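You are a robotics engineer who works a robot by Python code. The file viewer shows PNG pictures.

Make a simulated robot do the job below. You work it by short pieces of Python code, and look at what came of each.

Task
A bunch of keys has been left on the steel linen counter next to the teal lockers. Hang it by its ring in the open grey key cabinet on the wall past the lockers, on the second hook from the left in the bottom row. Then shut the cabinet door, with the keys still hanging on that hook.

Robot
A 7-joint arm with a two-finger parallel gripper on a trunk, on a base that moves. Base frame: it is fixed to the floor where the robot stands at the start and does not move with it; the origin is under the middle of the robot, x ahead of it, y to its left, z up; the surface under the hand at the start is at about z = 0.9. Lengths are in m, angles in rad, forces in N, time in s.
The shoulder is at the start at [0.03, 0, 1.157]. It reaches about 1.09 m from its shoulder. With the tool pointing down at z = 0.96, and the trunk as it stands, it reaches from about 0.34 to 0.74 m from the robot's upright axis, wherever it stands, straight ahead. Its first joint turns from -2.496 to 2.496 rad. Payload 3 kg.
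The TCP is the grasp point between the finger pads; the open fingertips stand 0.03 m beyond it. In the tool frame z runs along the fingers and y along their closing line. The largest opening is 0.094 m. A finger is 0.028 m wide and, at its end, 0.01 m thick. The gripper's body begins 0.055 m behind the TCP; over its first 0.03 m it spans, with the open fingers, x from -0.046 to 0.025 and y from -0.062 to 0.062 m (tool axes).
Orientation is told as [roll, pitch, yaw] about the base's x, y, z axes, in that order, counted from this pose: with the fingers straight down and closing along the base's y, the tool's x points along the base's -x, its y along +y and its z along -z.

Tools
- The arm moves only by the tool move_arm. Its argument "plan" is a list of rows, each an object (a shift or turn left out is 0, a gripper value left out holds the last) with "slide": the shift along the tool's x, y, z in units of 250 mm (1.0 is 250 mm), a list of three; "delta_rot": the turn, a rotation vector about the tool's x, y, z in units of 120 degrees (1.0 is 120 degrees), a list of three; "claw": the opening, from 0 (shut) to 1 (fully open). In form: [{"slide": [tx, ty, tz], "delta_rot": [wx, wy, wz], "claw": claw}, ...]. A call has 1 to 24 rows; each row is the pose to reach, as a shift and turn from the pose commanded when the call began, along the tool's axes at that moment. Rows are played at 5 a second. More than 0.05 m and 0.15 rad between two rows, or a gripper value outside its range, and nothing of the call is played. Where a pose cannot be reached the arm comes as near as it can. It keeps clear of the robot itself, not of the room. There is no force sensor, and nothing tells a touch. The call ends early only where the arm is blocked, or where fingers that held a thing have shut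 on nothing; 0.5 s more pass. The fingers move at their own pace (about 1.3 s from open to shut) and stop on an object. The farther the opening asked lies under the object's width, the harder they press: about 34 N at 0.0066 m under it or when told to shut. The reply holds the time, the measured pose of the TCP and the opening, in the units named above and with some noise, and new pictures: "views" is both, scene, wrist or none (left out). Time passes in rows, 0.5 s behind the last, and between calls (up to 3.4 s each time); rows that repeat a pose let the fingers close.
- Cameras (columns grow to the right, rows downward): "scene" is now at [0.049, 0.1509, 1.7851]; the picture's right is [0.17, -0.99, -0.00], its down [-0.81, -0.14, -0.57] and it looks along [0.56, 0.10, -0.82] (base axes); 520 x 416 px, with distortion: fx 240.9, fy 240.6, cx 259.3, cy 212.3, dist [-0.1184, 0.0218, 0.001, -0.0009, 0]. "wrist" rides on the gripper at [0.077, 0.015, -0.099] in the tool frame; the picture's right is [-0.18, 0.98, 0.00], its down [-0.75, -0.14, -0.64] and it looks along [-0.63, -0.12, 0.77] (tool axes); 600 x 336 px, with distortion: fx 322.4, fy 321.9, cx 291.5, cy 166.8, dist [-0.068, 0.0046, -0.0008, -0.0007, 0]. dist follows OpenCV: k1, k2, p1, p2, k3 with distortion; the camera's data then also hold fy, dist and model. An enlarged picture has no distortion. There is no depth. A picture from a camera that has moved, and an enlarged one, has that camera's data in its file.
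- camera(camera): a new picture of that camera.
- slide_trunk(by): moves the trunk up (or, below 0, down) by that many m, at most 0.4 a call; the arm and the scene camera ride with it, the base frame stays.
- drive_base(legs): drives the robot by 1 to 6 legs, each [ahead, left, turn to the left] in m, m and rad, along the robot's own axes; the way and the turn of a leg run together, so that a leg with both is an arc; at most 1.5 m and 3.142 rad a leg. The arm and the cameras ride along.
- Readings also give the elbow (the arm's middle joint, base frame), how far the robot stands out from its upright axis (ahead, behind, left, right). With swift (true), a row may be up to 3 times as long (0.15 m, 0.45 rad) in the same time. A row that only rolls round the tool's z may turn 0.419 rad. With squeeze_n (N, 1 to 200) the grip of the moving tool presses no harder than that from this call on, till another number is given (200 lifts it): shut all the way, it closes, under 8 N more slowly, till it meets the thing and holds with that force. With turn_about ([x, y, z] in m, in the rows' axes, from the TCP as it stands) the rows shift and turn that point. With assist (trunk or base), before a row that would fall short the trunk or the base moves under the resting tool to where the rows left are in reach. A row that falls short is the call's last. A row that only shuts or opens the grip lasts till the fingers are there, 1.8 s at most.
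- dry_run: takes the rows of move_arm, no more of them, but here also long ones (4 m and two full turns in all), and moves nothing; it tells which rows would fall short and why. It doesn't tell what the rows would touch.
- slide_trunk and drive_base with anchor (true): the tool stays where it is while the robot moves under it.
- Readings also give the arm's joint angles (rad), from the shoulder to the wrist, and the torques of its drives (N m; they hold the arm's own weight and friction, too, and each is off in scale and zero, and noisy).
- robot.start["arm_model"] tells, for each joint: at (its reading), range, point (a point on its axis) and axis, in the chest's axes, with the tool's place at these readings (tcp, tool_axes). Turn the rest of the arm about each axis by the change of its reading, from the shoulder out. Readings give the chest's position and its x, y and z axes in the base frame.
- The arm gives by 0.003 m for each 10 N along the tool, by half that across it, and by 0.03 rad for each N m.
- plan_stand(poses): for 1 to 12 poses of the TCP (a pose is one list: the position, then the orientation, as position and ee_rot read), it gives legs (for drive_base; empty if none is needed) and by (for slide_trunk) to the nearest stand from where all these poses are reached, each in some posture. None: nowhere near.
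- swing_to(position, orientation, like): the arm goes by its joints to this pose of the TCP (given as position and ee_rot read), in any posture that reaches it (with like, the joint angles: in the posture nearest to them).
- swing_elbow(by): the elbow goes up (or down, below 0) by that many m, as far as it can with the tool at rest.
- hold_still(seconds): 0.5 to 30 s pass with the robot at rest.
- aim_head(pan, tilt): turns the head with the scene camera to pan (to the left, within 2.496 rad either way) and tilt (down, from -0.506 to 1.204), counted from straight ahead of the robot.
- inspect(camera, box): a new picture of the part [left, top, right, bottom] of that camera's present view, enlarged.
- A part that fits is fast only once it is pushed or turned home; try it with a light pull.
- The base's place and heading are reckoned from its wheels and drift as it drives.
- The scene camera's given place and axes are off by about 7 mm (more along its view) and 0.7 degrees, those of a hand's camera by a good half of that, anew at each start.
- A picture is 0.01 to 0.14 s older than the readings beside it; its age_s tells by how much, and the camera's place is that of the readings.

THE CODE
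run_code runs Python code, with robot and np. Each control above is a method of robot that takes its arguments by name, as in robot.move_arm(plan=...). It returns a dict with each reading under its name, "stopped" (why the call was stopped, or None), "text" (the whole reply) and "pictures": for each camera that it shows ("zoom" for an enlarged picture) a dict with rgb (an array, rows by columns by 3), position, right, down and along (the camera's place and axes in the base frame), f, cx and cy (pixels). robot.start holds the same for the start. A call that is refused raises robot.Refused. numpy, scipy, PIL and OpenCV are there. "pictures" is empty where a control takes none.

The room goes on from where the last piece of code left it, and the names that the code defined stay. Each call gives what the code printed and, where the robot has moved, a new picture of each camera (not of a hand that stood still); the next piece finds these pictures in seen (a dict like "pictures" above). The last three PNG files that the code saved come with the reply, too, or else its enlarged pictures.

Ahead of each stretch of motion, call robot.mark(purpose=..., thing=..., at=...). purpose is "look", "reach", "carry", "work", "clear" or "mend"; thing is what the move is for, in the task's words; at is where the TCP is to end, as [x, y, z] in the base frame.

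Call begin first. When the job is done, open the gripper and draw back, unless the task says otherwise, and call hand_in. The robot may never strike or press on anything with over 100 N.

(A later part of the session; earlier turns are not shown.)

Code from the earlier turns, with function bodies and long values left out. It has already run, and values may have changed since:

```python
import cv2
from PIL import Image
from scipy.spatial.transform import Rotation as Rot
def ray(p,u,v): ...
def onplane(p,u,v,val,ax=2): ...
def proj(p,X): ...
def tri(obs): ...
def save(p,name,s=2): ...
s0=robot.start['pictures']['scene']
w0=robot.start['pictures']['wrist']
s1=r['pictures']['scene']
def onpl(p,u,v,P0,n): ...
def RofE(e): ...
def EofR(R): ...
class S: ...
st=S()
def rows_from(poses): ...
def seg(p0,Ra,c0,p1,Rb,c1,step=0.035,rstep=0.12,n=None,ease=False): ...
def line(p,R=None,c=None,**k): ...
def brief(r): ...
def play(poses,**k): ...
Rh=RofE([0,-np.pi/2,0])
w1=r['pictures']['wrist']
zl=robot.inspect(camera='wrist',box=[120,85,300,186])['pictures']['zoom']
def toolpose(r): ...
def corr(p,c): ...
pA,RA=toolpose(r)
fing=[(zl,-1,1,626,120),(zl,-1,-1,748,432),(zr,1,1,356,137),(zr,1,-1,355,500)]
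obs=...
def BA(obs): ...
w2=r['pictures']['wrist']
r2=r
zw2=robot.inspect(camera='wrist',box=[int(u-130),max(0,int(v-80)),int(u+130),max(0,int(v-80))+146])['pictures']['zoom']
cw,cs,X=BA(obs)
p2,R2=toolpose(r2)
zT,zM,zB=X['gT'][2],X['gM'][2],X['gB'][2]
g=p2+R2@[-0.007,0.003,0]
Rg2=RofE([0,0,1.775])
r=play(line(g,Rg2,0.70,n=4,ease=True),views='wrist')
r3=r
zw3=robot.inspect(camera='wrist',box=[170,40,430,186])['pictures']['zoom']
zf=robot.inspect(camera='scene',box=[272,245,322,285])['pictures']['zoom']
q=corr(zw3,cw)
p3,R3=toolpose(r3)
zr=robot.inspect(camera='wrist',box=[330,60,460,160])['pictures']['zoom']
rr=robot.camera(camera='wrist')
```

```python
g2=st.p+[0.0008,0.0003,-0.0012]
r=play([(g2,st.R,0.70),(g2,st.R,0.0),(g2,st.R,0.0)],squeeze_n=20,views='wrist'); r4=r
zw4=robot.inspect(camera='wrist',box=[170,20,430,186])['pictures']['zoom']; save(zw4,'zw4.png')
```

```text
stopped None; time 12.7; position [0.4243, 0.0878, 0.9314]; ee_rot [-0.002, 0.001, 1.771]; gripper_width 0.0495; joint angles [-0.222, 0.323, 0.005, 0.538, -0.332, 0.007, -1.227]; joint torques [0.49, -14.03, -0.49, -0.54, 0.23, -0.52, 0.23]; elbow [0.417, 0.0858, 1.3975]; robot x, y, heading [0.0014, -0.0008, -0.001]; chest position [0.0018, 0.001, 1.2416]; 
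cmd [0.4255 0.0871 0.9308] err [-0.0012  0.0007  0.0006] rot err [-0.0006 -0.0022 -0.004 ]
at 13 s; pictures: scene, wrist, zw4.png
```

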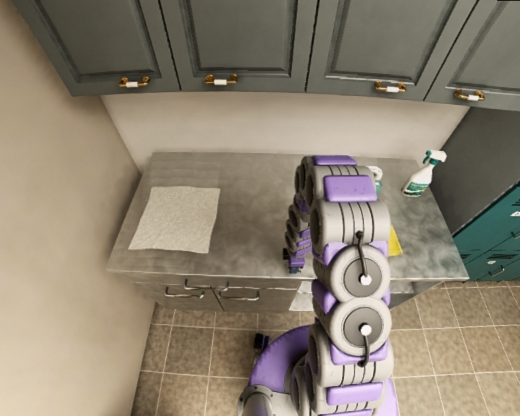

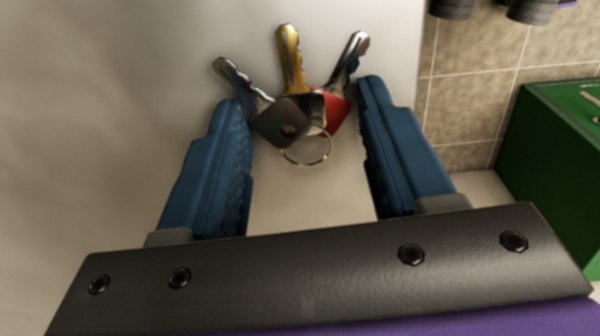

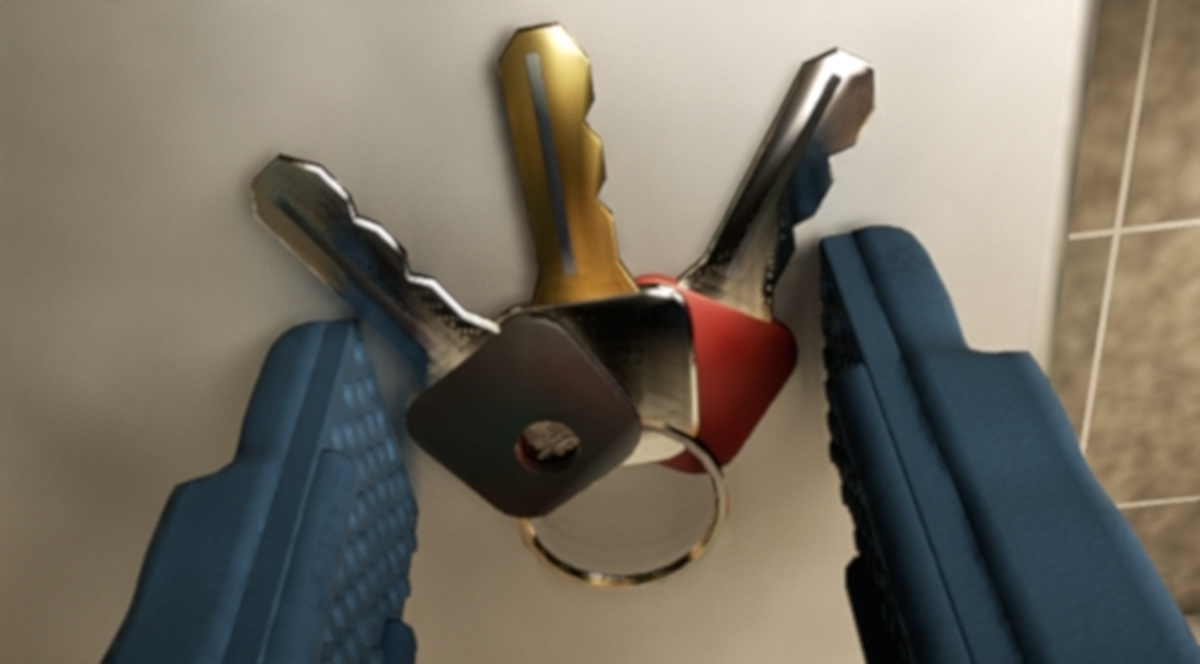

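```python
robot.mark(purpose='carry',thing='bunch of keys',at=[0.425,0.08,1.02])
r=play(line(st.p+[0,0,0.015],n=2)+seg(st.p+[0,0,0.015],st.R,0,[0.425,0.08,1.02],st.R,0,n=3),views='wrist'); r5=r
zw5=robot.inspect(camera='wrist',box=[170,20,430,186])['pictures']['zoom']; save(zw5,'zw5.png')
```

```text
stopped stopped in row 4: the held thing left the tool; the commanded pose is now the measured one; time 13.8; position [0.4243, 0.0858, 0.9704]; ee_rot [0.007, 0.004, 1.772]; gripper_width 0.0242; joint angles [-0.223, 0.283, 0.026, 0.548, -0.351, 0.037, -1.239]; joint torques [-0.73, -16.45, -0.61, -0.65, 0.1, -0.12, 0.22]; elbow [0.4026, 0.0743, 1.4319]; robot x, y, heading [0.0013, -0.0008, -0.001]; chest position [0.0022, 0.001, 1.2416]; 
cmd [0.425 0.08  1.02 ] err [-0.0007  0.0058 -0.0496] rot err [-0.0053  0.0061 -0.003 ]
time: 13.8
position: [0.4243, 0.0858, 0.9704]
ee_rot: [0.007, 0.004, 1.772]
gripper_width: 0.0242
joint angles: [-0.223, 0.283, 0.026, 0.548, -0.351, 0.037, -1.239]
joint torques: [-0.73, -16.45, -0.61, -0.65, 0.1, -0.12, 0.22]
elbow: [0.4026, 0.0743, 1.4319]
joints allow a turn about the tool's z of: [5.585, -2.443]
trunk travel left (down, up): [-0.249, 0.141]
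robot x, y, heading: [0.0013, -0.0008, -0.001]
stands out: [0.487, 0.265, 0.238, 0.235]
chest position: [0.0022, 0.001, 1.2416]
chest axes: [[1.0, 0.0, -0.0026], [0.0, 1.0, -0.0012], [0.0026, 0.0012, 1.0]]
head pan, tilt: [0.169, 0.958]
stopped in row 4: the held thing left the tool; the commanded pose is now the measured one
at 14 s; pictures: scene, wrist, zw5.png
```

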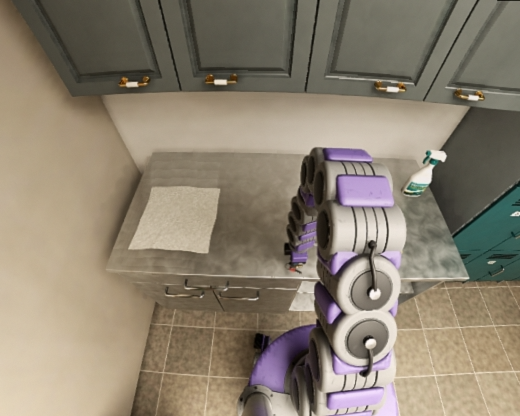

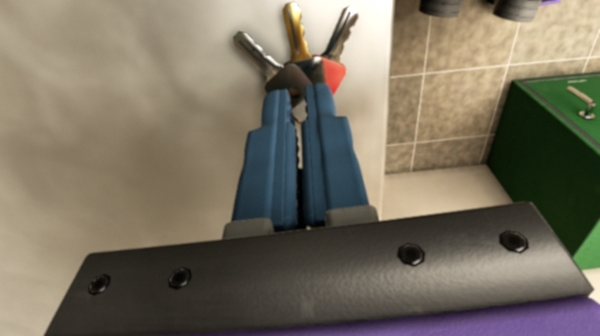

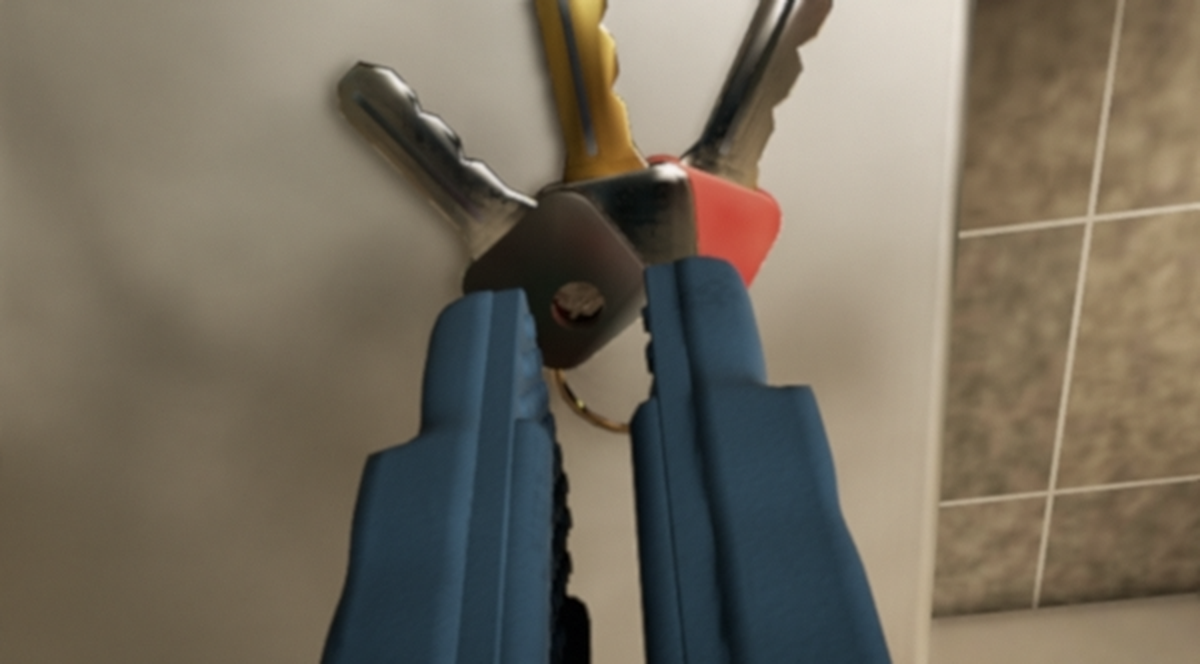

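```python
st.p,st.R=toolpose(r5); st.c=0
p4,R4=toolpose(r4); q=corr(zw4,cw)
for nm,(u,v,z) in dict(black=(406,420,zT),red=(798,350,zB),ringTop=(615,587,zM+.002),ringR=(730,503,zM+.002),ringL=(518,512,zM+.002),hole=(547,446,X['hole'][2]),gT=(275,197,zT),gM=(531,53,zM),gB=(836,76,zB)).items():
    Y=onplane(q,u/2,v/2,z); print(nm,Y,R4.T@(Y-p4))
for nm,(u,v) in dict(L=(358,319),R=(821,240),L2=(417,510)).items():
    Y=onpl(q,u/2,v/2,p4+R4[:,2]*0.03,R4[:,2]); print(nm,R4.T@(Y-p4))
q=corr(zw5,cw)
for nm,(u,v,z) in dict(black=(463,285,zT),red=(782,220,zB),hole=(578,304,X['hole'][2]),gT=(358,103,zT)).items():
    Y=onplane(q,u/2,v/2,z); print(nm,Y)
im=Image.fromarray(zw4['rgb']); 
a_=np.array(im.crop((130,90,280,290)).resize((600,800),Image.BICUBIC)); b_=np.array(im.crop((340,70,490,270)).resize((600,800),Image.BICUBIC))
Image.fromarray((255*(np.hstack([a_,b_])/255.)**0.6).astype(np.uint8)).save('c.png')
zf=robot.inspect(camera='scene',box=[280,253,310,277])['pictures']['zoom']; save(zf,'zf.png')
zk=robot.inspect(camera='wrist',box=[215,0,385,100])['pictures']['zoom']; save(zk,'zk.png')
```

```text
black [0.446  0.0867 0.9105] [ 0.0053 -0.021   0.0209]
red [0.4026 0.0799 0.9054] [0.0034 0.0229 0.0259]
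ringTop [0.4216 0.1106 0.91  ] [-0.0229 -0.0019  0.0214]
ringR [0.4088 0.0976 0.91  ] [-0.0127  0.0133  0.0213]
ringL [0.4336 0.0994 0.91  ] [-0.0096 -0.0114  0.0214]
hole [0.4303 0.0905 0.9094] [-0.0015 -0.0064  0.022 ]
gT [0.4573 0.0615 0.9105] [ 0.0323 -0.0271  0.021 ]
gM [0.4323 0.0482 0.908 ] [0.0404 0.0001 0.0234]
gB [0.4031 0.0504 0.9054] [0.0324 0.0283 0.026 ]
L [ 0.0138 -0.0252  0.03  ]
R [0.014  0.0266 0.03  ]
L2 [-0.0131 -0.0253  0.03  ]
black [0.4415 0.0858 0.9105]
red [0.3981 0.0778 0.9054]
hole [0.4257 0.0888 0.9094]
gT [0.4539 0.0616 0.9105]
at 14 s; pictures: c.png, zf.png, zk.png
```

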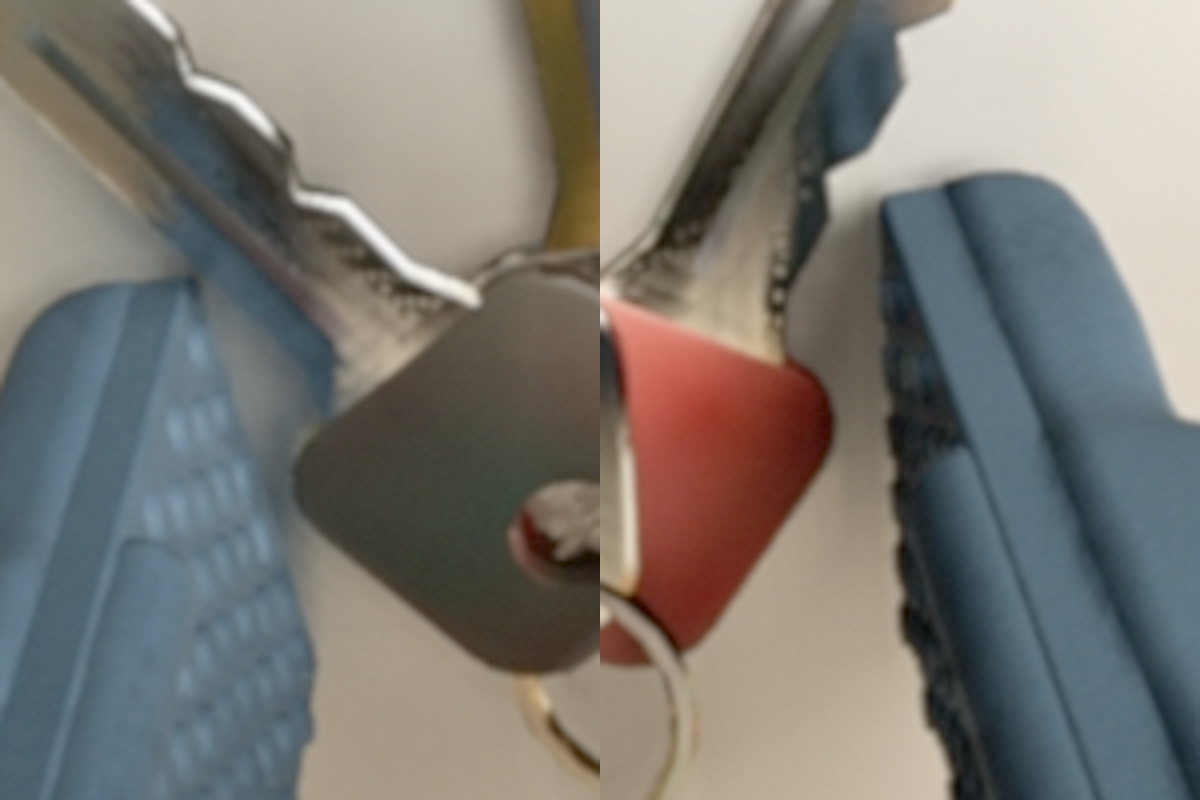

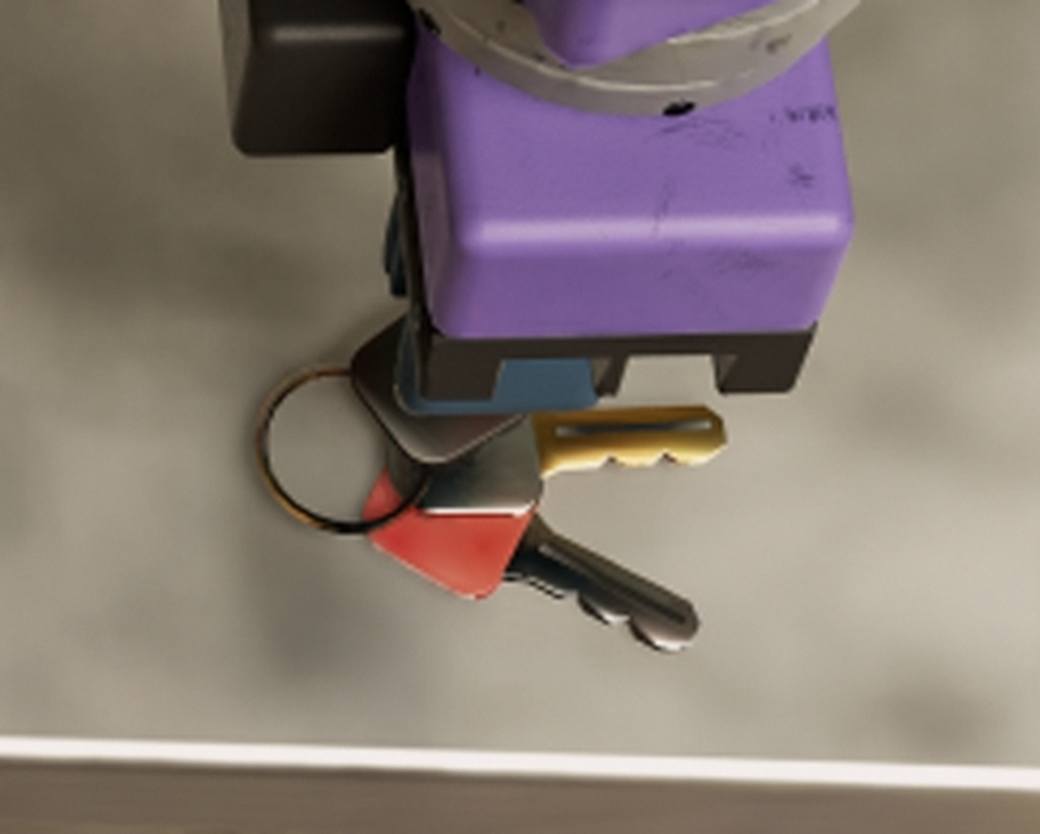

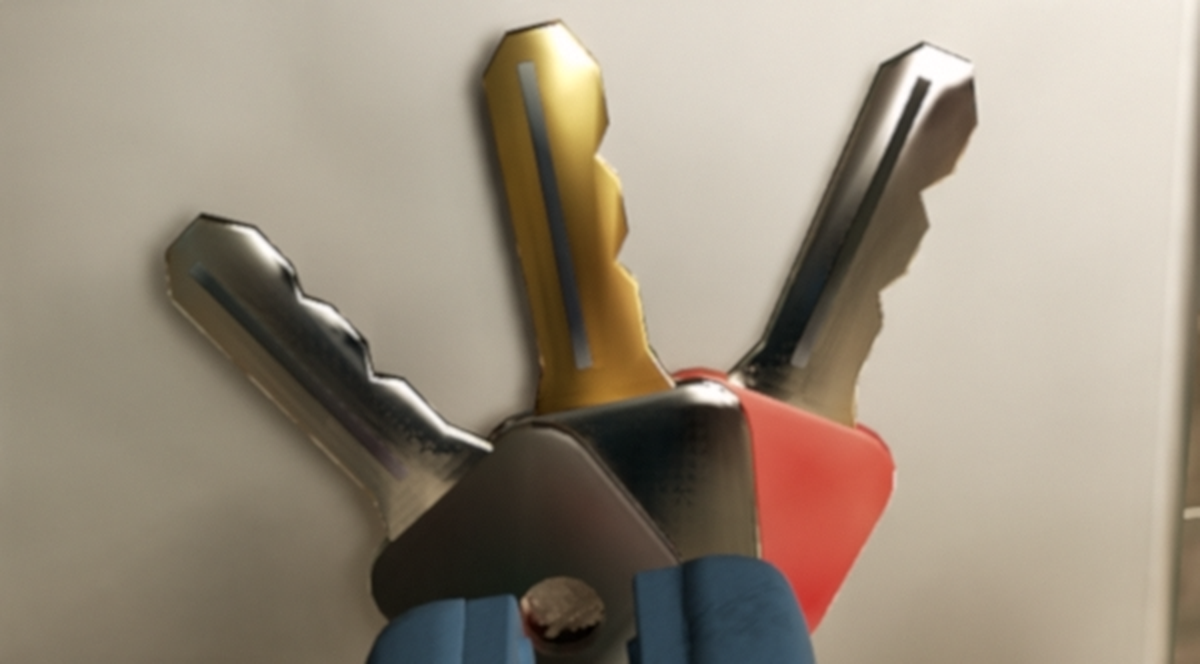

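```python
d=robot.dry_run(plan=[dict(slide=[0,0,0.01])]); print(d)
zc=robot.inspect(camera='wrist',box=[200,70,420,240])['pictures']['zoom']
Image.fromarray((255*(zc['rgb']/255.)**0.6).astype(np.uint8)).resize((1200,672),Image.LANCZOS).save('zc.png')
im=Image.fromarray(w0['rgb'])
Image.fromarray(np.hstack([np.array(im.crop((160,95,230,175)).resize((560,640),Image.BICUBIC)),np.array(im.crop((390,55,460,135)).resize((560,640),Image.BICUBIC))])).save('c.png')
```

```text
{'stopped': None, 'text': 'every row is in reach', 'every row is in reach': '', 'pictures': {}}
at 14 s; pictures: scene, wrist, zc.png, c.png
```

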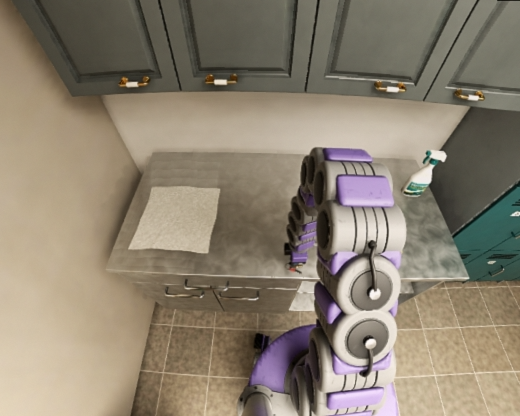

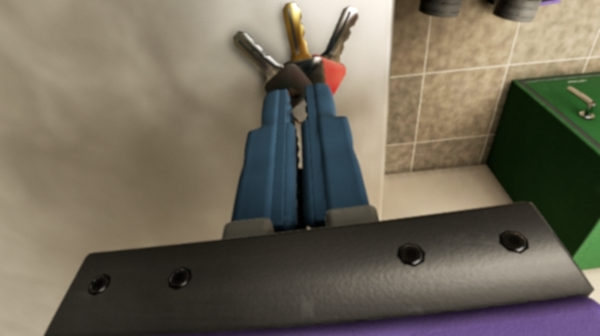

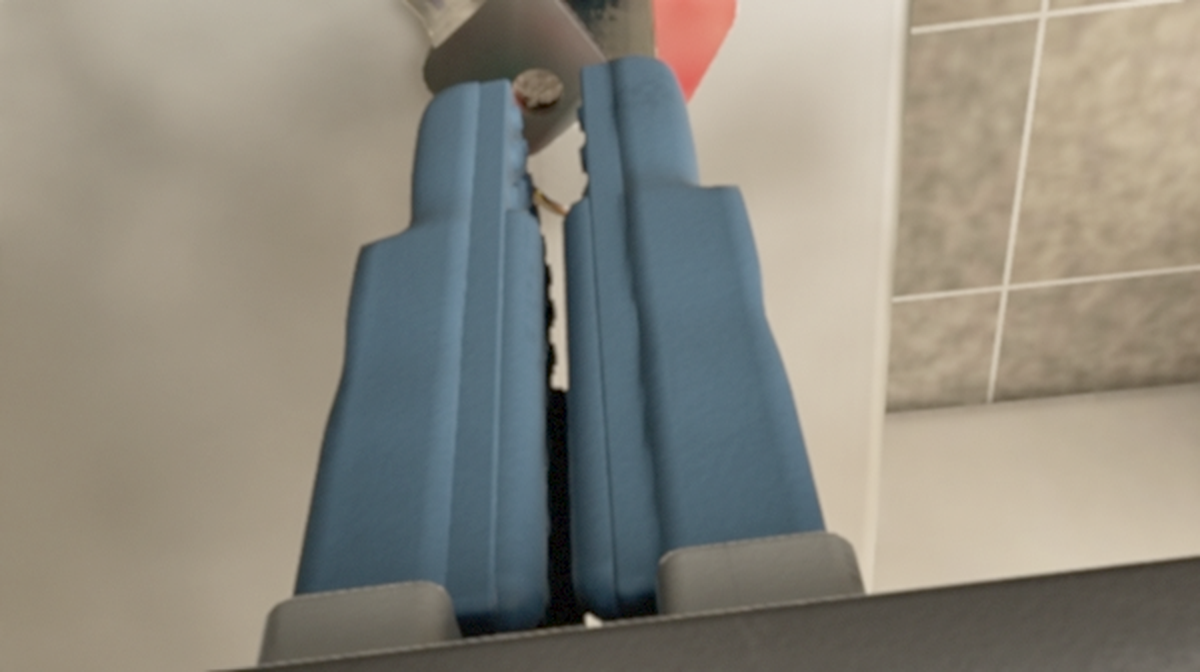

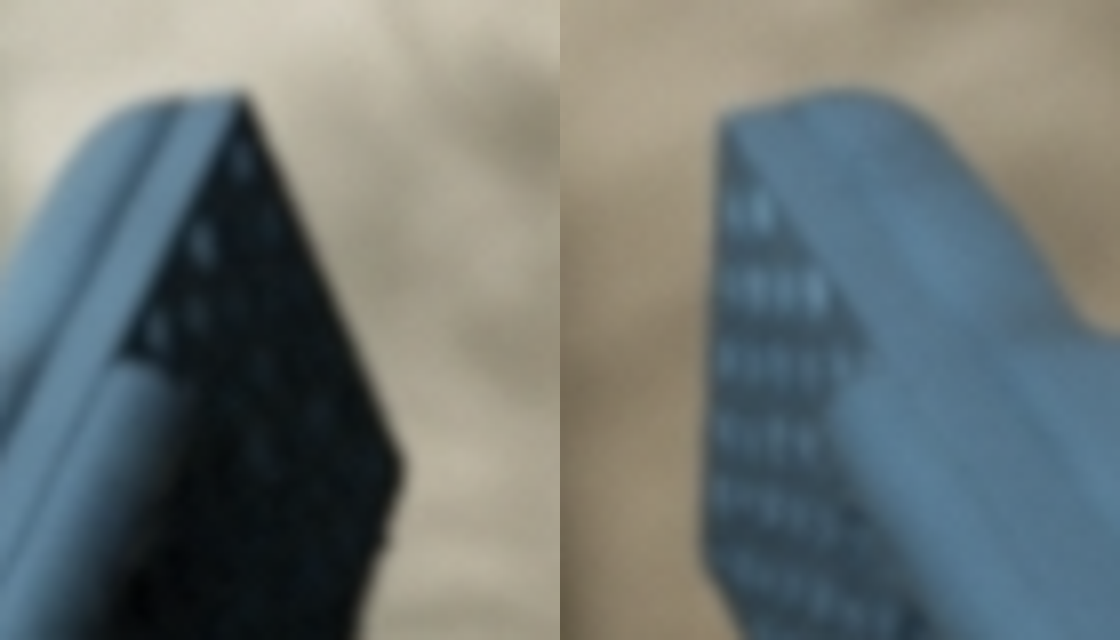

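```python
p5,R5=toolpose(r5); p0_,R0_=toolpose(robot.start)
F=[(0.0943,w0,(160+244/8-.5,95+92/8-.5),w0,(390+(720-560)/8-.5,55+112/8-.5)),
(0.0731,zl,(313,60),zr_ if 0 else fing[2][0],(178,68.5)),
(0.0731,zw2,(233/2,425/2),zw2,(999/2,295/2)),
(0.0675,zw3,(236/2,283/2),zw3,(947/2,163/2)),
(0.0495,zw4,(179,159.5),zw4,(410.5,120)),
(0.0,zk,(515/2,596/2),zk,(634/2,572/2))]
Cw=RA.T@np.array([w1['right'],w1['down'],w1['along']]).T; ow=RA.T@(w1['position']-pA)
def intool(p,c=None):
    q=dict(p); q['position']=ow; q['right'],q['down'],q['along']=Cw.T
    return corr(q,cw if c is None else c)
for wd,pa,a_,pb,b_ in F:
    A_=onplane(intool(pa),*a_,0.03);B_=onplane(intool(pb),*b_,0.03); print(wd,A_,B_,B_[1]-A_[1],B_[1]-A_[1]-wd)
for rr,ww in((robot.start,w0),(r2,w2),(r3,zw3),(r4,zw4),(r5,zw5),(r5,zk)):
    p,R=toolpose(rr); print(R.T@(ww['position']-p), R.T@ww['along'])
```

```text
0.0943 [ 0.0141 -0.0488  0.03  ] [0.0147 0.0483 0.03  ] 0.0970655777139276 0.0027655777139276028
0.0731 [ 0.014 -0.038  0.03 ] [0.0143 0.0379 0.03  ] 0.0759705351914603 0.0028705351914602995
0.0731 [ 0.014  -0.0381  0.03  ] [0.0142 0.038  0.03  ] 0.07602614129414749 0.0029261412941474912
0.0675 [ 0.014 -0.035  0.03 ] [0.0141 0.035  0.03  ] 0.07000609442731853 0.002506094427318528
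0.0495 [ 0.0138 -0.026   0.03  ] [0.014  0.0261 0.03  ] 0.05208824974081376 0.0025882497408137584
0.0 [ 0.0141 -0.0041  0.03  ] [0.0144 0.0041 0.03  ] 0.008196478676980031 0.008196478676980031
[ 0.079   0.0132 -0.0992] [-0.6297 -0.1198  0.7676]
[ 0.0768  0.0165 -0.0998] [-0.629  -0.1192  0.7681]
[ 0.0768  0.016  -0.0978] [-0.6324 -0.1179  0.7657]
[ 0.0765  0.0149 -0.0984] [-0.6299 -0.1178  0.7677]
[ 0.0781  0.0158 -0.0988] [-0.6303 -0.1198  0.767 ]
[ 0.0769  0.0164 -0.1001] [-0.6288 -0.1169  0.7687]
at 14 s; pictures: none, as the robot has not moved
```

```python
def ortho(p,z,x0,x1,y0,y1,res=0.0001):
    xs=np.arange(x1,x0,-res); ys=np.arange(y0,y1,res)
    XX,YY=np.meshgrid(xs,ys); P_=np.stack([XX,YY,np.full_like(XX,z)],-1)-p['position']
    a=P_@p['along']; u=p['f']*(P_@p['right'])/a+p['cx']; v=p['f']*(P_@p['down'])/a+p['cy']
    return cv2.remap(p['rgb'],u.astype(np.float32),v.astype(np.float32),cv2.INTER_CUBIC)
ims=[ortho(corr(p,cw),0.907,0.37,0.475,0.04,0.118) for p in (zw2,zw3,zw4)]
g_=[cv2.cvtColor(i,cv2.COLOR_RGB2GRAY) for i in ims]
Image.fromarray(np.stack([g_[1],g_[2],g_[2]],-1)).save('c.png')
Image.fromarray(ims[2]).save('d.png')
```

```text
at 14 s; pictures: c.png, d.png
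```

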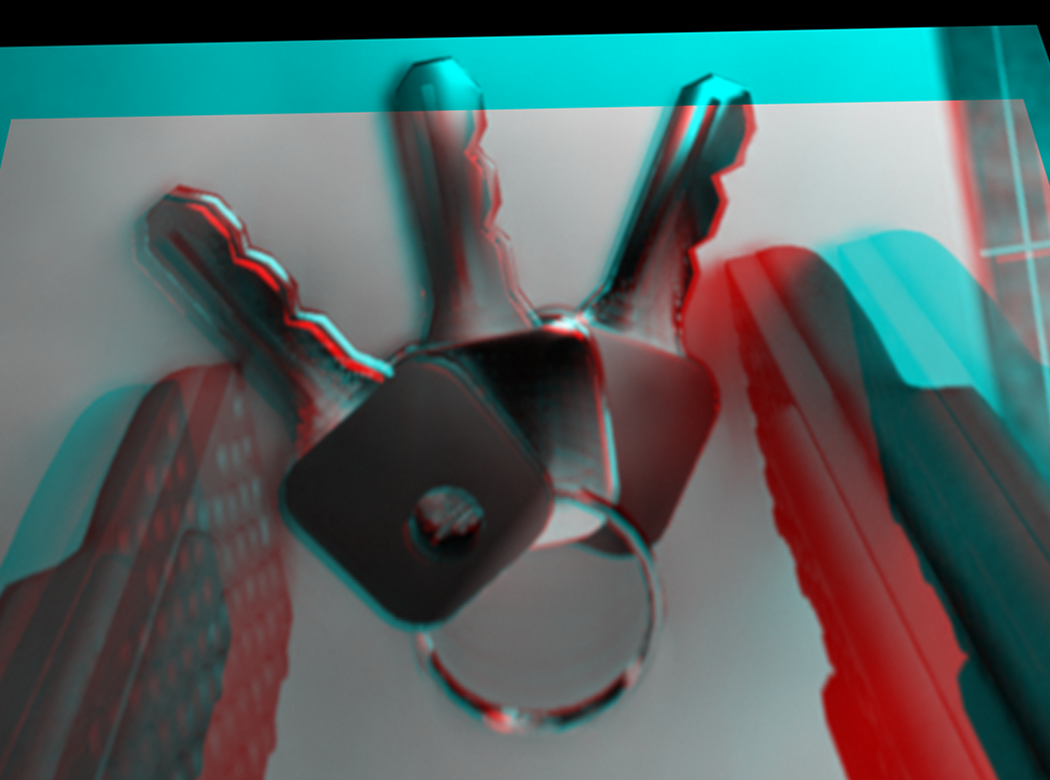

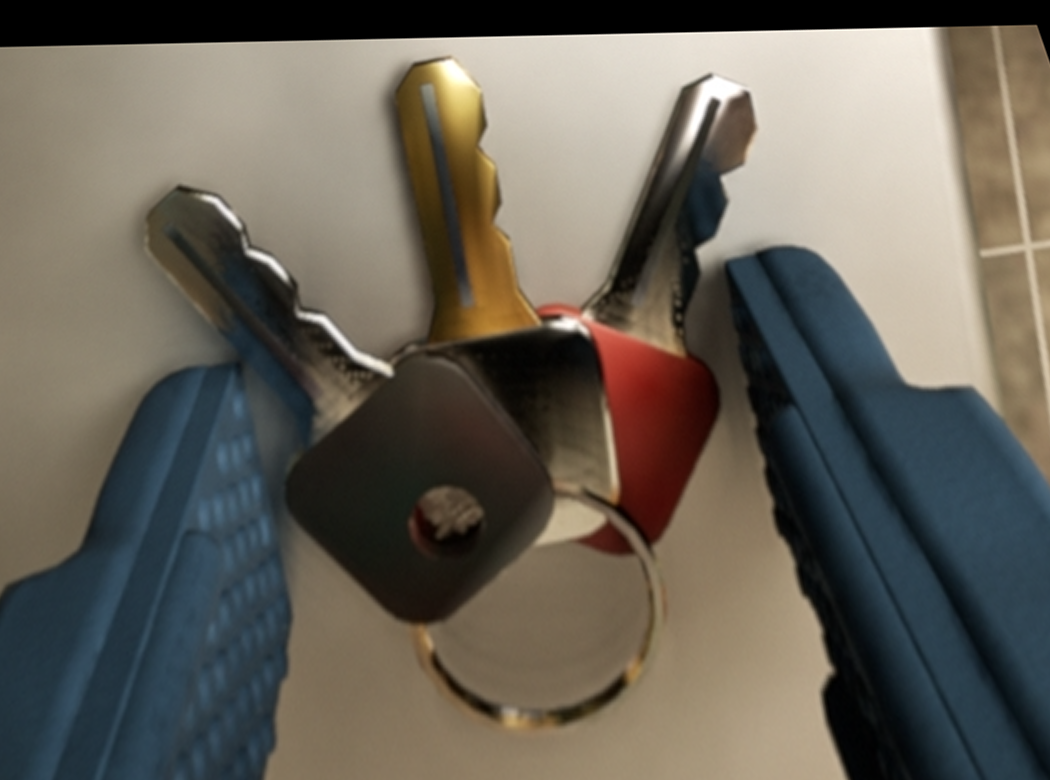

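```python
def shot(cam,box=None,n=8):
    ps=[(robot.inspect(camera=cam,box=box)['pictures']['zoom'] if box is not None else robot.camera(camera=cam)['pictures'][cam]) for _ in range(n)]
    q=dict(ps[-1])
    for k in('position','right','down','along'): q[k]=np.mean([p[k] for p in ps],0)
    q['rgb']=np.mean([p['rgb'] for p in ps[n//2:]],0).astype(np.uint8)
    return q
def toolfromcam(q):
    C=np.array([q['right'],q['down'],q['along']]).T
    U,_,Vt=np.linalg.svd(C@Cw.T); R=U@Vt
    return q['position']-R@np.array([0.077,0.015,-0.099]),R
zk=shot('wrist',[215,0,385,100],n=5); q=corr(zk,cw)
tipT=onplane(q,184/2,233/2,zT-0.001); hole=onplane(q,563/2,612/2,X['hole'][2]); print(tipT,hole,toolfromcam(zk)[0],st.p)
ax=tipT-hole; ax[2]=0; ax/=np.linalg.norm(ax); print(ax)
mid=tipT-ax*0.034; yaw=np.arctan2(ax[0],-ax[1]); print(mid,yaw)
Re=RofE([0,0,yaw])
robot.mark(purpose='mend',thing='bunch of keys',at=[mid[0],mid[1],0.932])
P=line([mid[0],mid[1],0.955],Re,0.9,n=8,ease=True); P=[(a,b,0.9) for a,b,c in P]
r=play(P,squeeze_n=14); r6=r
zw6=shot('wrist',[150,10,460,184]); save(zw6,'zw6.png')
```

```text
[0.4542 0.0583 0.9095] [0.4247 0.0887 0.9094] [0.4229 0.0852 0.9712] [0.4243 0.0858 0.9704]
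[ 0.6968 -0.7173  0.    ]
[0.4305 0.0827 0.9095] 0.7708677110444527
Traceback (most recent call last):
  File "code19", line 18, in <module>
    r=play(P,squeeze_n=14); r6=r
  File "code5", line 26, in play
    r=robot.move_arm(plan=rows_from(poses),**k)
Refused: row 4 steps farther than a row can; nothing moved
at 14 s; pictures: scene, wrist, 046_zoom.png, 047_zoom.png, 048_zoom.png
```

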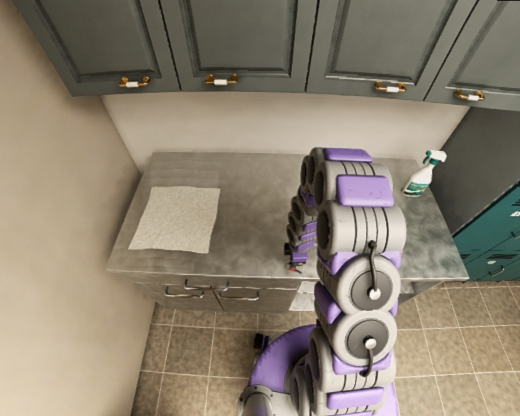

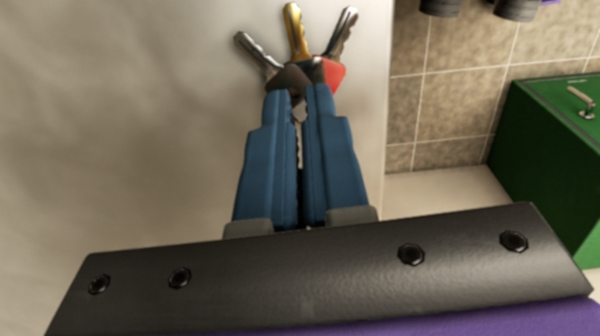

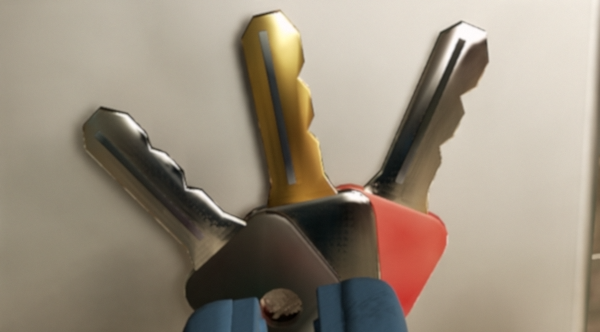

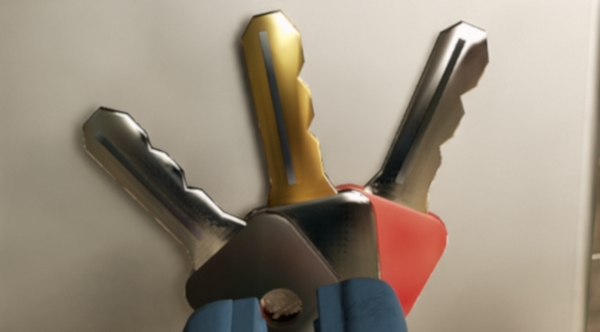

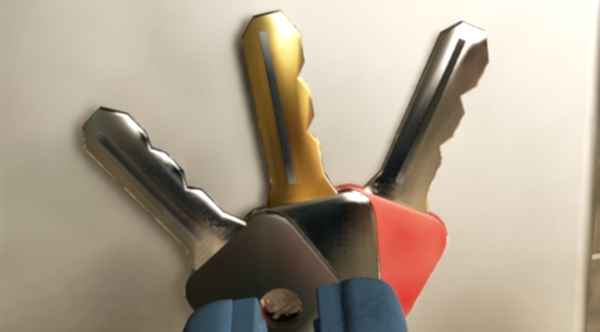

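```python
st.p,st.R=toolfromcam(zk)
P=line([mid[0],mid[1],0.955],Re,0.9,n=9,ease=True); P=[(a,b,0.9) for a,b,c in P]
r=play(P,squeeze_n=14); r6=r
zw6=shot('wrist',[150,10,460,184],n=6); save(zw6,'zw6.png'); print(toolfromcam(zw6))
```

```text
stopped None; time 16.6; position [0.4308, 0.0823, 0.955]; ee_rot [0.004, -0.005, 0.769]; gripper_width 0.0841; joint angles [-0.197, 0.3, -0.003, 0.539, 0.115, 0.026, -0.681]; joint torques [0.23, -15.5, 0.24, -1.33, 0.19, -0.11, 0.27]; elbow [0.4109, 0.0791, 1.4136]; robot x, y, heading [0.0014, -0.0008, -0.001]; chest position [0.0019, 0.0011, 1.2416]; 
cmd [0.4305 0.0827 0.955 ] err [ 0.0003 -0.0004  0.    ] rot err [ 0.0064 -0.0008 -0.0019]
(array([0.4291, 0.0824, 0.9548]), array([[-0.7187, -0.6953,  0.0004],
       [-0.6953,  0.7187,  0.0036],
       [-0.0027,  0.0023, -1.    ]]))
at 17 s; pictures: scene, wrist, zw6.png
```

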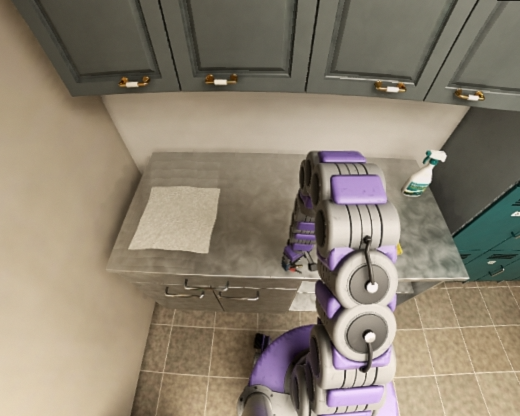

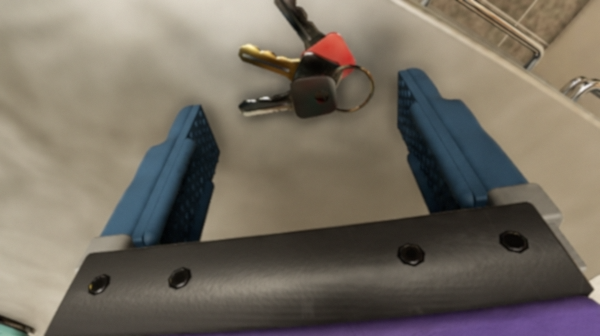

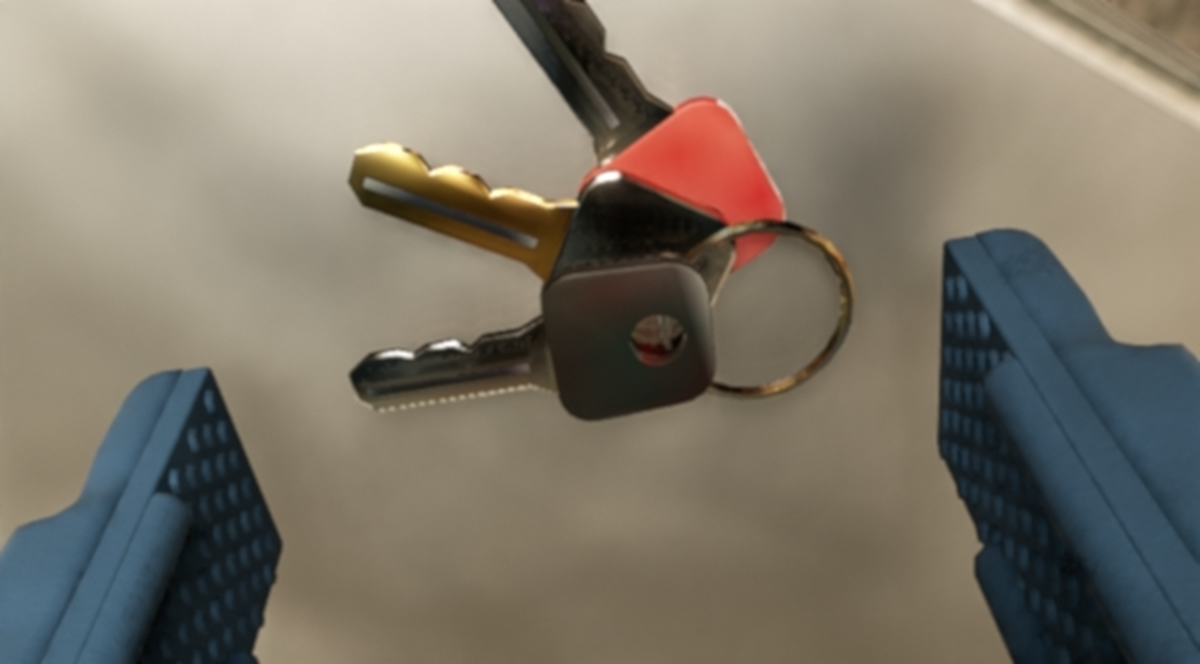

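```python
p6,R6=toolfromcam(zw6); q=corr(zw6,cw)
def circ(P):
    P=np.array(P); A=np.c_[2*P[:,:2],np.ones(len(P))]; s=np.linalg.lstsq(A,(P[:,:2]**2).sum(1),rcond=None)[0]
    return s[:2],np.sqrt(s[2]+s[0]**2+s[1]**2)
T=lambda u,v,z: R6.T@(onplane(q,u/2,v/2,z)-p6)
print(circ([T(u,v,0.909) for u,v in[(770,219),(830,243),(855,300),(832,358),(790,388),(745,399),(720,232)]]))
for nm,(u,v,z) in dict(tipa=(349,375,.9095),tipb=(358,400,.9095),hole=(657,340,.9105),yel=(349,178,.907),yel2=(356,150,.907)).items(): print(nm,T(u,v,z))
```

```text
(array([0.0007, 0.0245]), np.float64(0.01274657574284026))
tipa [ 0.0019 -0.0309  0.0452]
tipb [-0.0021 -0.0308  0.0452]
hole [0.0001 0.0111 0.0443]
yel [ 0.0271 -0.0239  0.0476]
yel2 [ 0.0302 -0.022   0.0476]
at 17 s; pictures: none, as the robot has not moved
```

```python
g=p6+R6@[0.0003,0.003,0]; g[2]=0.9318; g[0]+=0.001
Re=RofE([0,0,yaw+0.008])
P=line(g,Re,0.9,n=4,ease=True)+[(g,Re,0.9)]+[(g,Re,0.0)]*3
r=play(P,squeeze_n=14); r7=r
zw7=shot('wrist',[170,10,440,181],n=4); save(zw7,'zw7.png'); print(toolfromcam(zw7)[0])
```

```text
stopped None; time 19.6; position [0.4296, 0.0848, 0.9326]; ee_rot [0.002, -0.001, 0.78]; gripper_width 0.0686; joint angles [-0.204, 0.323, -0.002, 0.534, 0.108, 0.012, -0.682]; joint torques [0.6, -14.96, -0.13, -0.38, 0.15, -0.22, 0.24]; elbow [0.418, 0.0826, 1.3969]; robot x, y, heading [0.0014, -0.0008, -0.001]; chest position [0.0018, 0.0011, 1.2416]; 
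cmd [0.4278 0.0844 0.9318] err [0.0018 0.0004 0.0008] rot err [0.0021 0.0007 0.0011]
[0.4285 0.0832 0.9313]
at 20 s; pictures: scene, wrist, zw7.png
```

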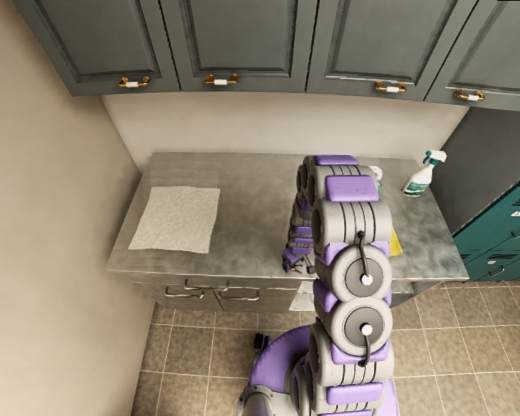

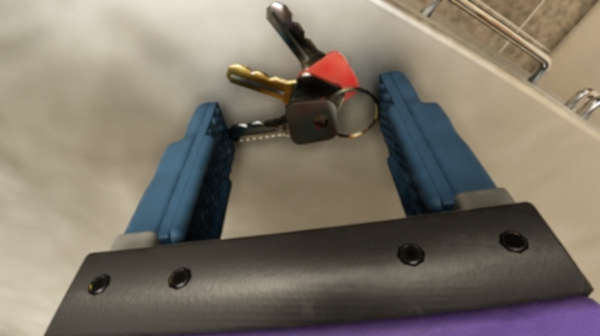

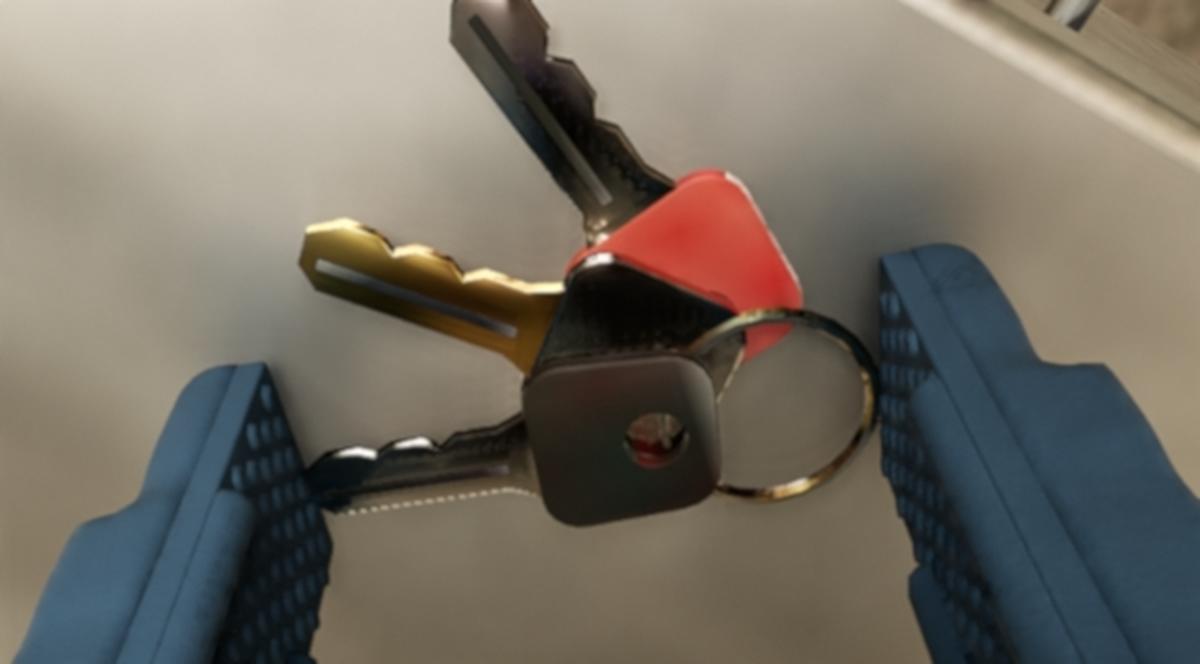

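```python
robot.mark(purpose='carry',thing='bunch of keys',at=[g[0],g[1],0.965])
P=[(g+[0,0,dz],Re,0.0) for dz in (0.003,0.009,0.02,0.033)]
r=play(P); r8=r
zw8=shot('wrist',[170,10,440,181],n=4); save(zw8,'zw8.png'); print(toolfromcam(zw8)[0])
```

```text
stopped None; time 20.8; position [0.4284, 0.0859, 0.9657]; ee_rot [0.0, -0.001, 0.78]; gripper_width 0.0686; joint angles [-0.206, 0.29, -0.007, 0.543, 0.108, 0.031, -0.674]; joint torques [0.25, -15.44, -0.45, -1.34, 0.18, -0.36, 0.27]; elbow [0.4055, 0.0833, 1.429]; robot x, y, heading [0.0014, -0.0008, -0.001]; chest position [0.0018, 0.0012, 1.2416]; 
cmd [0.4278 0.0844 0.9648] err [0.0006 0.0015 0.0009] rot err [ 0.0007 -0.0007  0.0011]
[0.4266 0.0846 0.9641]
at 21 s; pictures: scene, wrist, zw8.png
```

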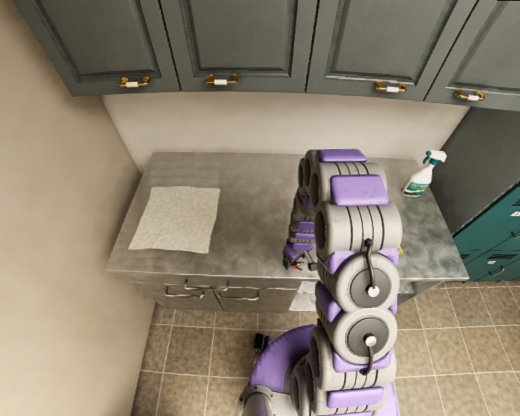

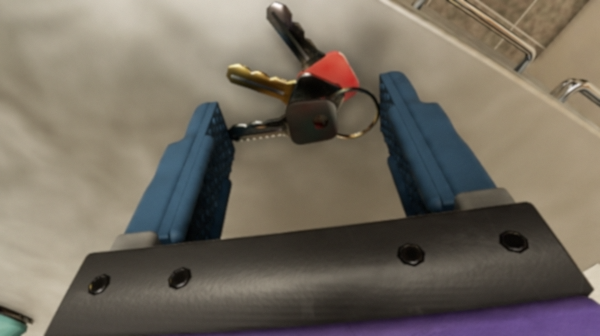

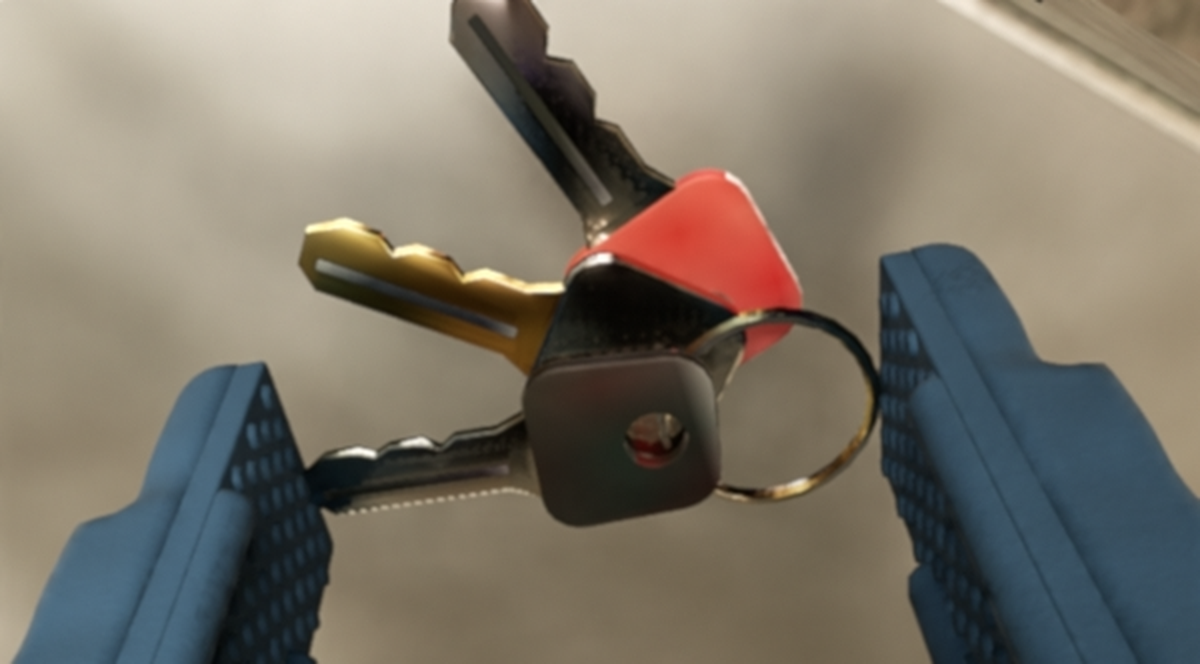

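```python
am=robot.start['arm_model']
def fk(q):
    T=np.eye(4); pts=[]
    for i in range(7):
        ax_=np.array(am['axis'][i]); pt=np.array(am['point'][i]); pts.append((T@np.r_[pt,1])[:3])
        Ri=Rot.from_rotvec(ax_*(q[i]-am['at'][i])).as_matrix(); Ti=np.eye(4); Ti[:3,:3]=Ri; Ti[:3,3]=pt-Ri@pt; T=T@Ti
    return (T@np.r_[am['tcp'],1])[:3],T[:3,:3]@np.array(am['tool_axes']).T,pts
print(fk(r8['joint angles'])[0]+r8['chest position'],r8['position'])
def Rhor(head,roll,pitch=0):
    return Rot.from_euler('z',head).as_matrix()@Rot.from_euler('y',pitch).as_matrix()@Rot.from_euler('x',roll).as_matrix()@Rh
print(Rhor(0,0.7))
for pitch in (0,0.2):
  for z in (1.32,1.42,1.52):
    ok=[]
    for x in np.arange(0.5,0.95,0.03):
        P_=line([0.72,0,z],Rhor(0,0.7,pitch),n=10)+[(np.array([x,0,z]),Rhor(0,0.7,pitch),0)]
        t=robot.dry_run(plan=rows_from(P_))['text']
        if t.startswith('every'): ok.append(round(x,2))
    print(pitch,z,ok)
# upper cabinet lower edge, handle by two views
print(tri([(s0,470,94),(s1,85,221)]),tri([(s0,390,87),(s1,8,266)]))
q=intool(zw8)
print(circ([onplane(q,u/2,v/2,0.0225) for u,v in[(785,307),(850,332),(879,395),(852,460),(805,492),(765,502),(725,322)]]))
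```

```text
[0.3738 0.0804 1.025 ] [0.4284, 0.0859, 0.9657]
[[-0.      0.      1.    ]
 [ 0.6442  0.7648  0.    ]
 [-0.7648  0.6442 -0.    ]]
0 1.32 [np.float64(0.65), np.float64(0.68), np.float64(0.71), np.float64(0.74), np.float64(0.77), np.float64(0.8), np.float64(0.83), np.float64(0.86), np.float64(0.89), np.float64(0.92)]
0 1.42 [np.float64(0.62), np.float64(0.65), np.float64(0.68), np.float64(0.71), np.float64(0.74), np.float64(0.77), np.float64(0.8), np.float64(0.83), np.float64(0.86), np.float64(0.89), np.float64(0.92)]
0 1.52 [np.float64(0.56), np.float64(0.59), np.float64(0.62), np.float64(0.65), np.float64(0.68), np.float64(0.71), np.float64(0.74), np.float64(0.77), np.float64(0.8), np.float64(0.83), np.float64(0.86), np.float64(0.89), np.float64(0.92)]
0.2 1.32 [np.float64(0.62), np.float64(0.65), np.float64(0.68), np.float64(0.71), np.float64(0.74), np.float64(0.77), np.float64(0.8), np.float64(0.83), np.float64(0.86), np.float64(0.89), np.float64(0.92)]
0.2 1.42 [np.float64(0.59), np.float64(0.62), np.float64(0.65), np.float64(0.68), np.float64(0.71), np.float64(0.74), np.float64(0.77), np.float64(0.8), np.float64(0.83), np.float64(0.86), np.float64(0.89), np.float64(0.92)]
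0.2 1.52 [np.float64(0.5), np.float64(0.53), np.float64(0.56), np.float64(0.59), np.float64(0.62), np.float64(0.65), np.float64(0.68), np.float64(0.71), np.float64(0.74), np.float64(0.77), np.float64(0.8), np.float64(0.83), np.float64(0.86), np.float64(0.89), np.float64(0.92)]
(array([ 0.8773, -0.4108,  1.4353]), [0.0022, 0.0022]) (array([ 0.8758, -0.1445,  1.4154]), [0.0027, 0.0027])
(array([0.0013, 0.0213]), np.float64(0.01263958899408006))
at 21 s; pictures: scene, wrist
```

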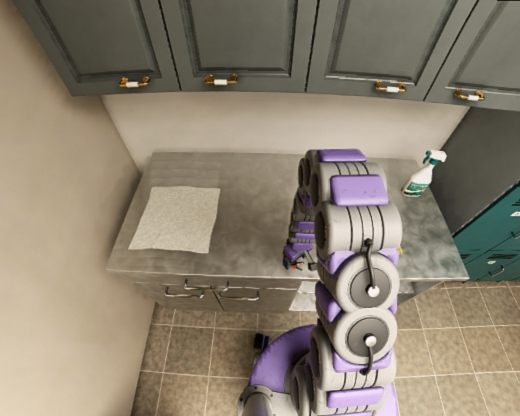

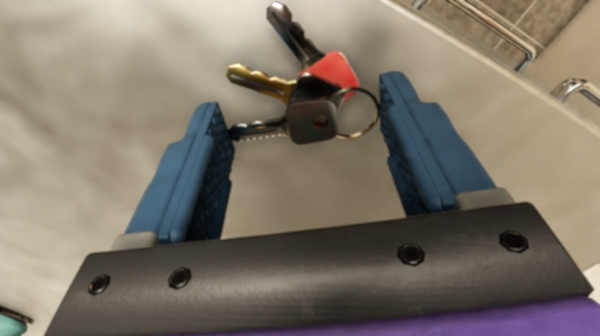

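```python
robot.mark(purpose='carry',thing='bunch of keys',at=[0.30,-2.17,1.32])
Rc=Rhor(0,0.7,0.05)
P=line([0.67,-0.02,1.32],Rc,0,n=18,ease=True)
t=robot.dry_run(plan=rows_from(P))['text']; print(t)
if t.startswith('every'):
    r=play(P)
```

```text
every row is in reach
stopped None; time 24.9; position [0.6712, -0.0229, 1.318]; ee_rot [1.494, -0.861, -1.516]; gripper_width 0.0686; joint angles [-0.003, 0.164, 0.518, 0.593, -0.428, -0.361, -0.072]; joint torques [1.03, -15.37, -2.97, -2.35, -1.23, -1.13, 0.24]; elbow [0.3055, -0.1505, 1.4683]; robot x, y, heading [0.0014, -0.0008, -0.001]; chest position [0.002, -0.0008, 1.2422]; 
cmd [ 0.67 -0.02  1.32] err [ 0.0012 -0.0029 -0.002 ] rot err [ 0.0083  0.     -0.0039]
at 25 s; pictures: scene, wrist
```

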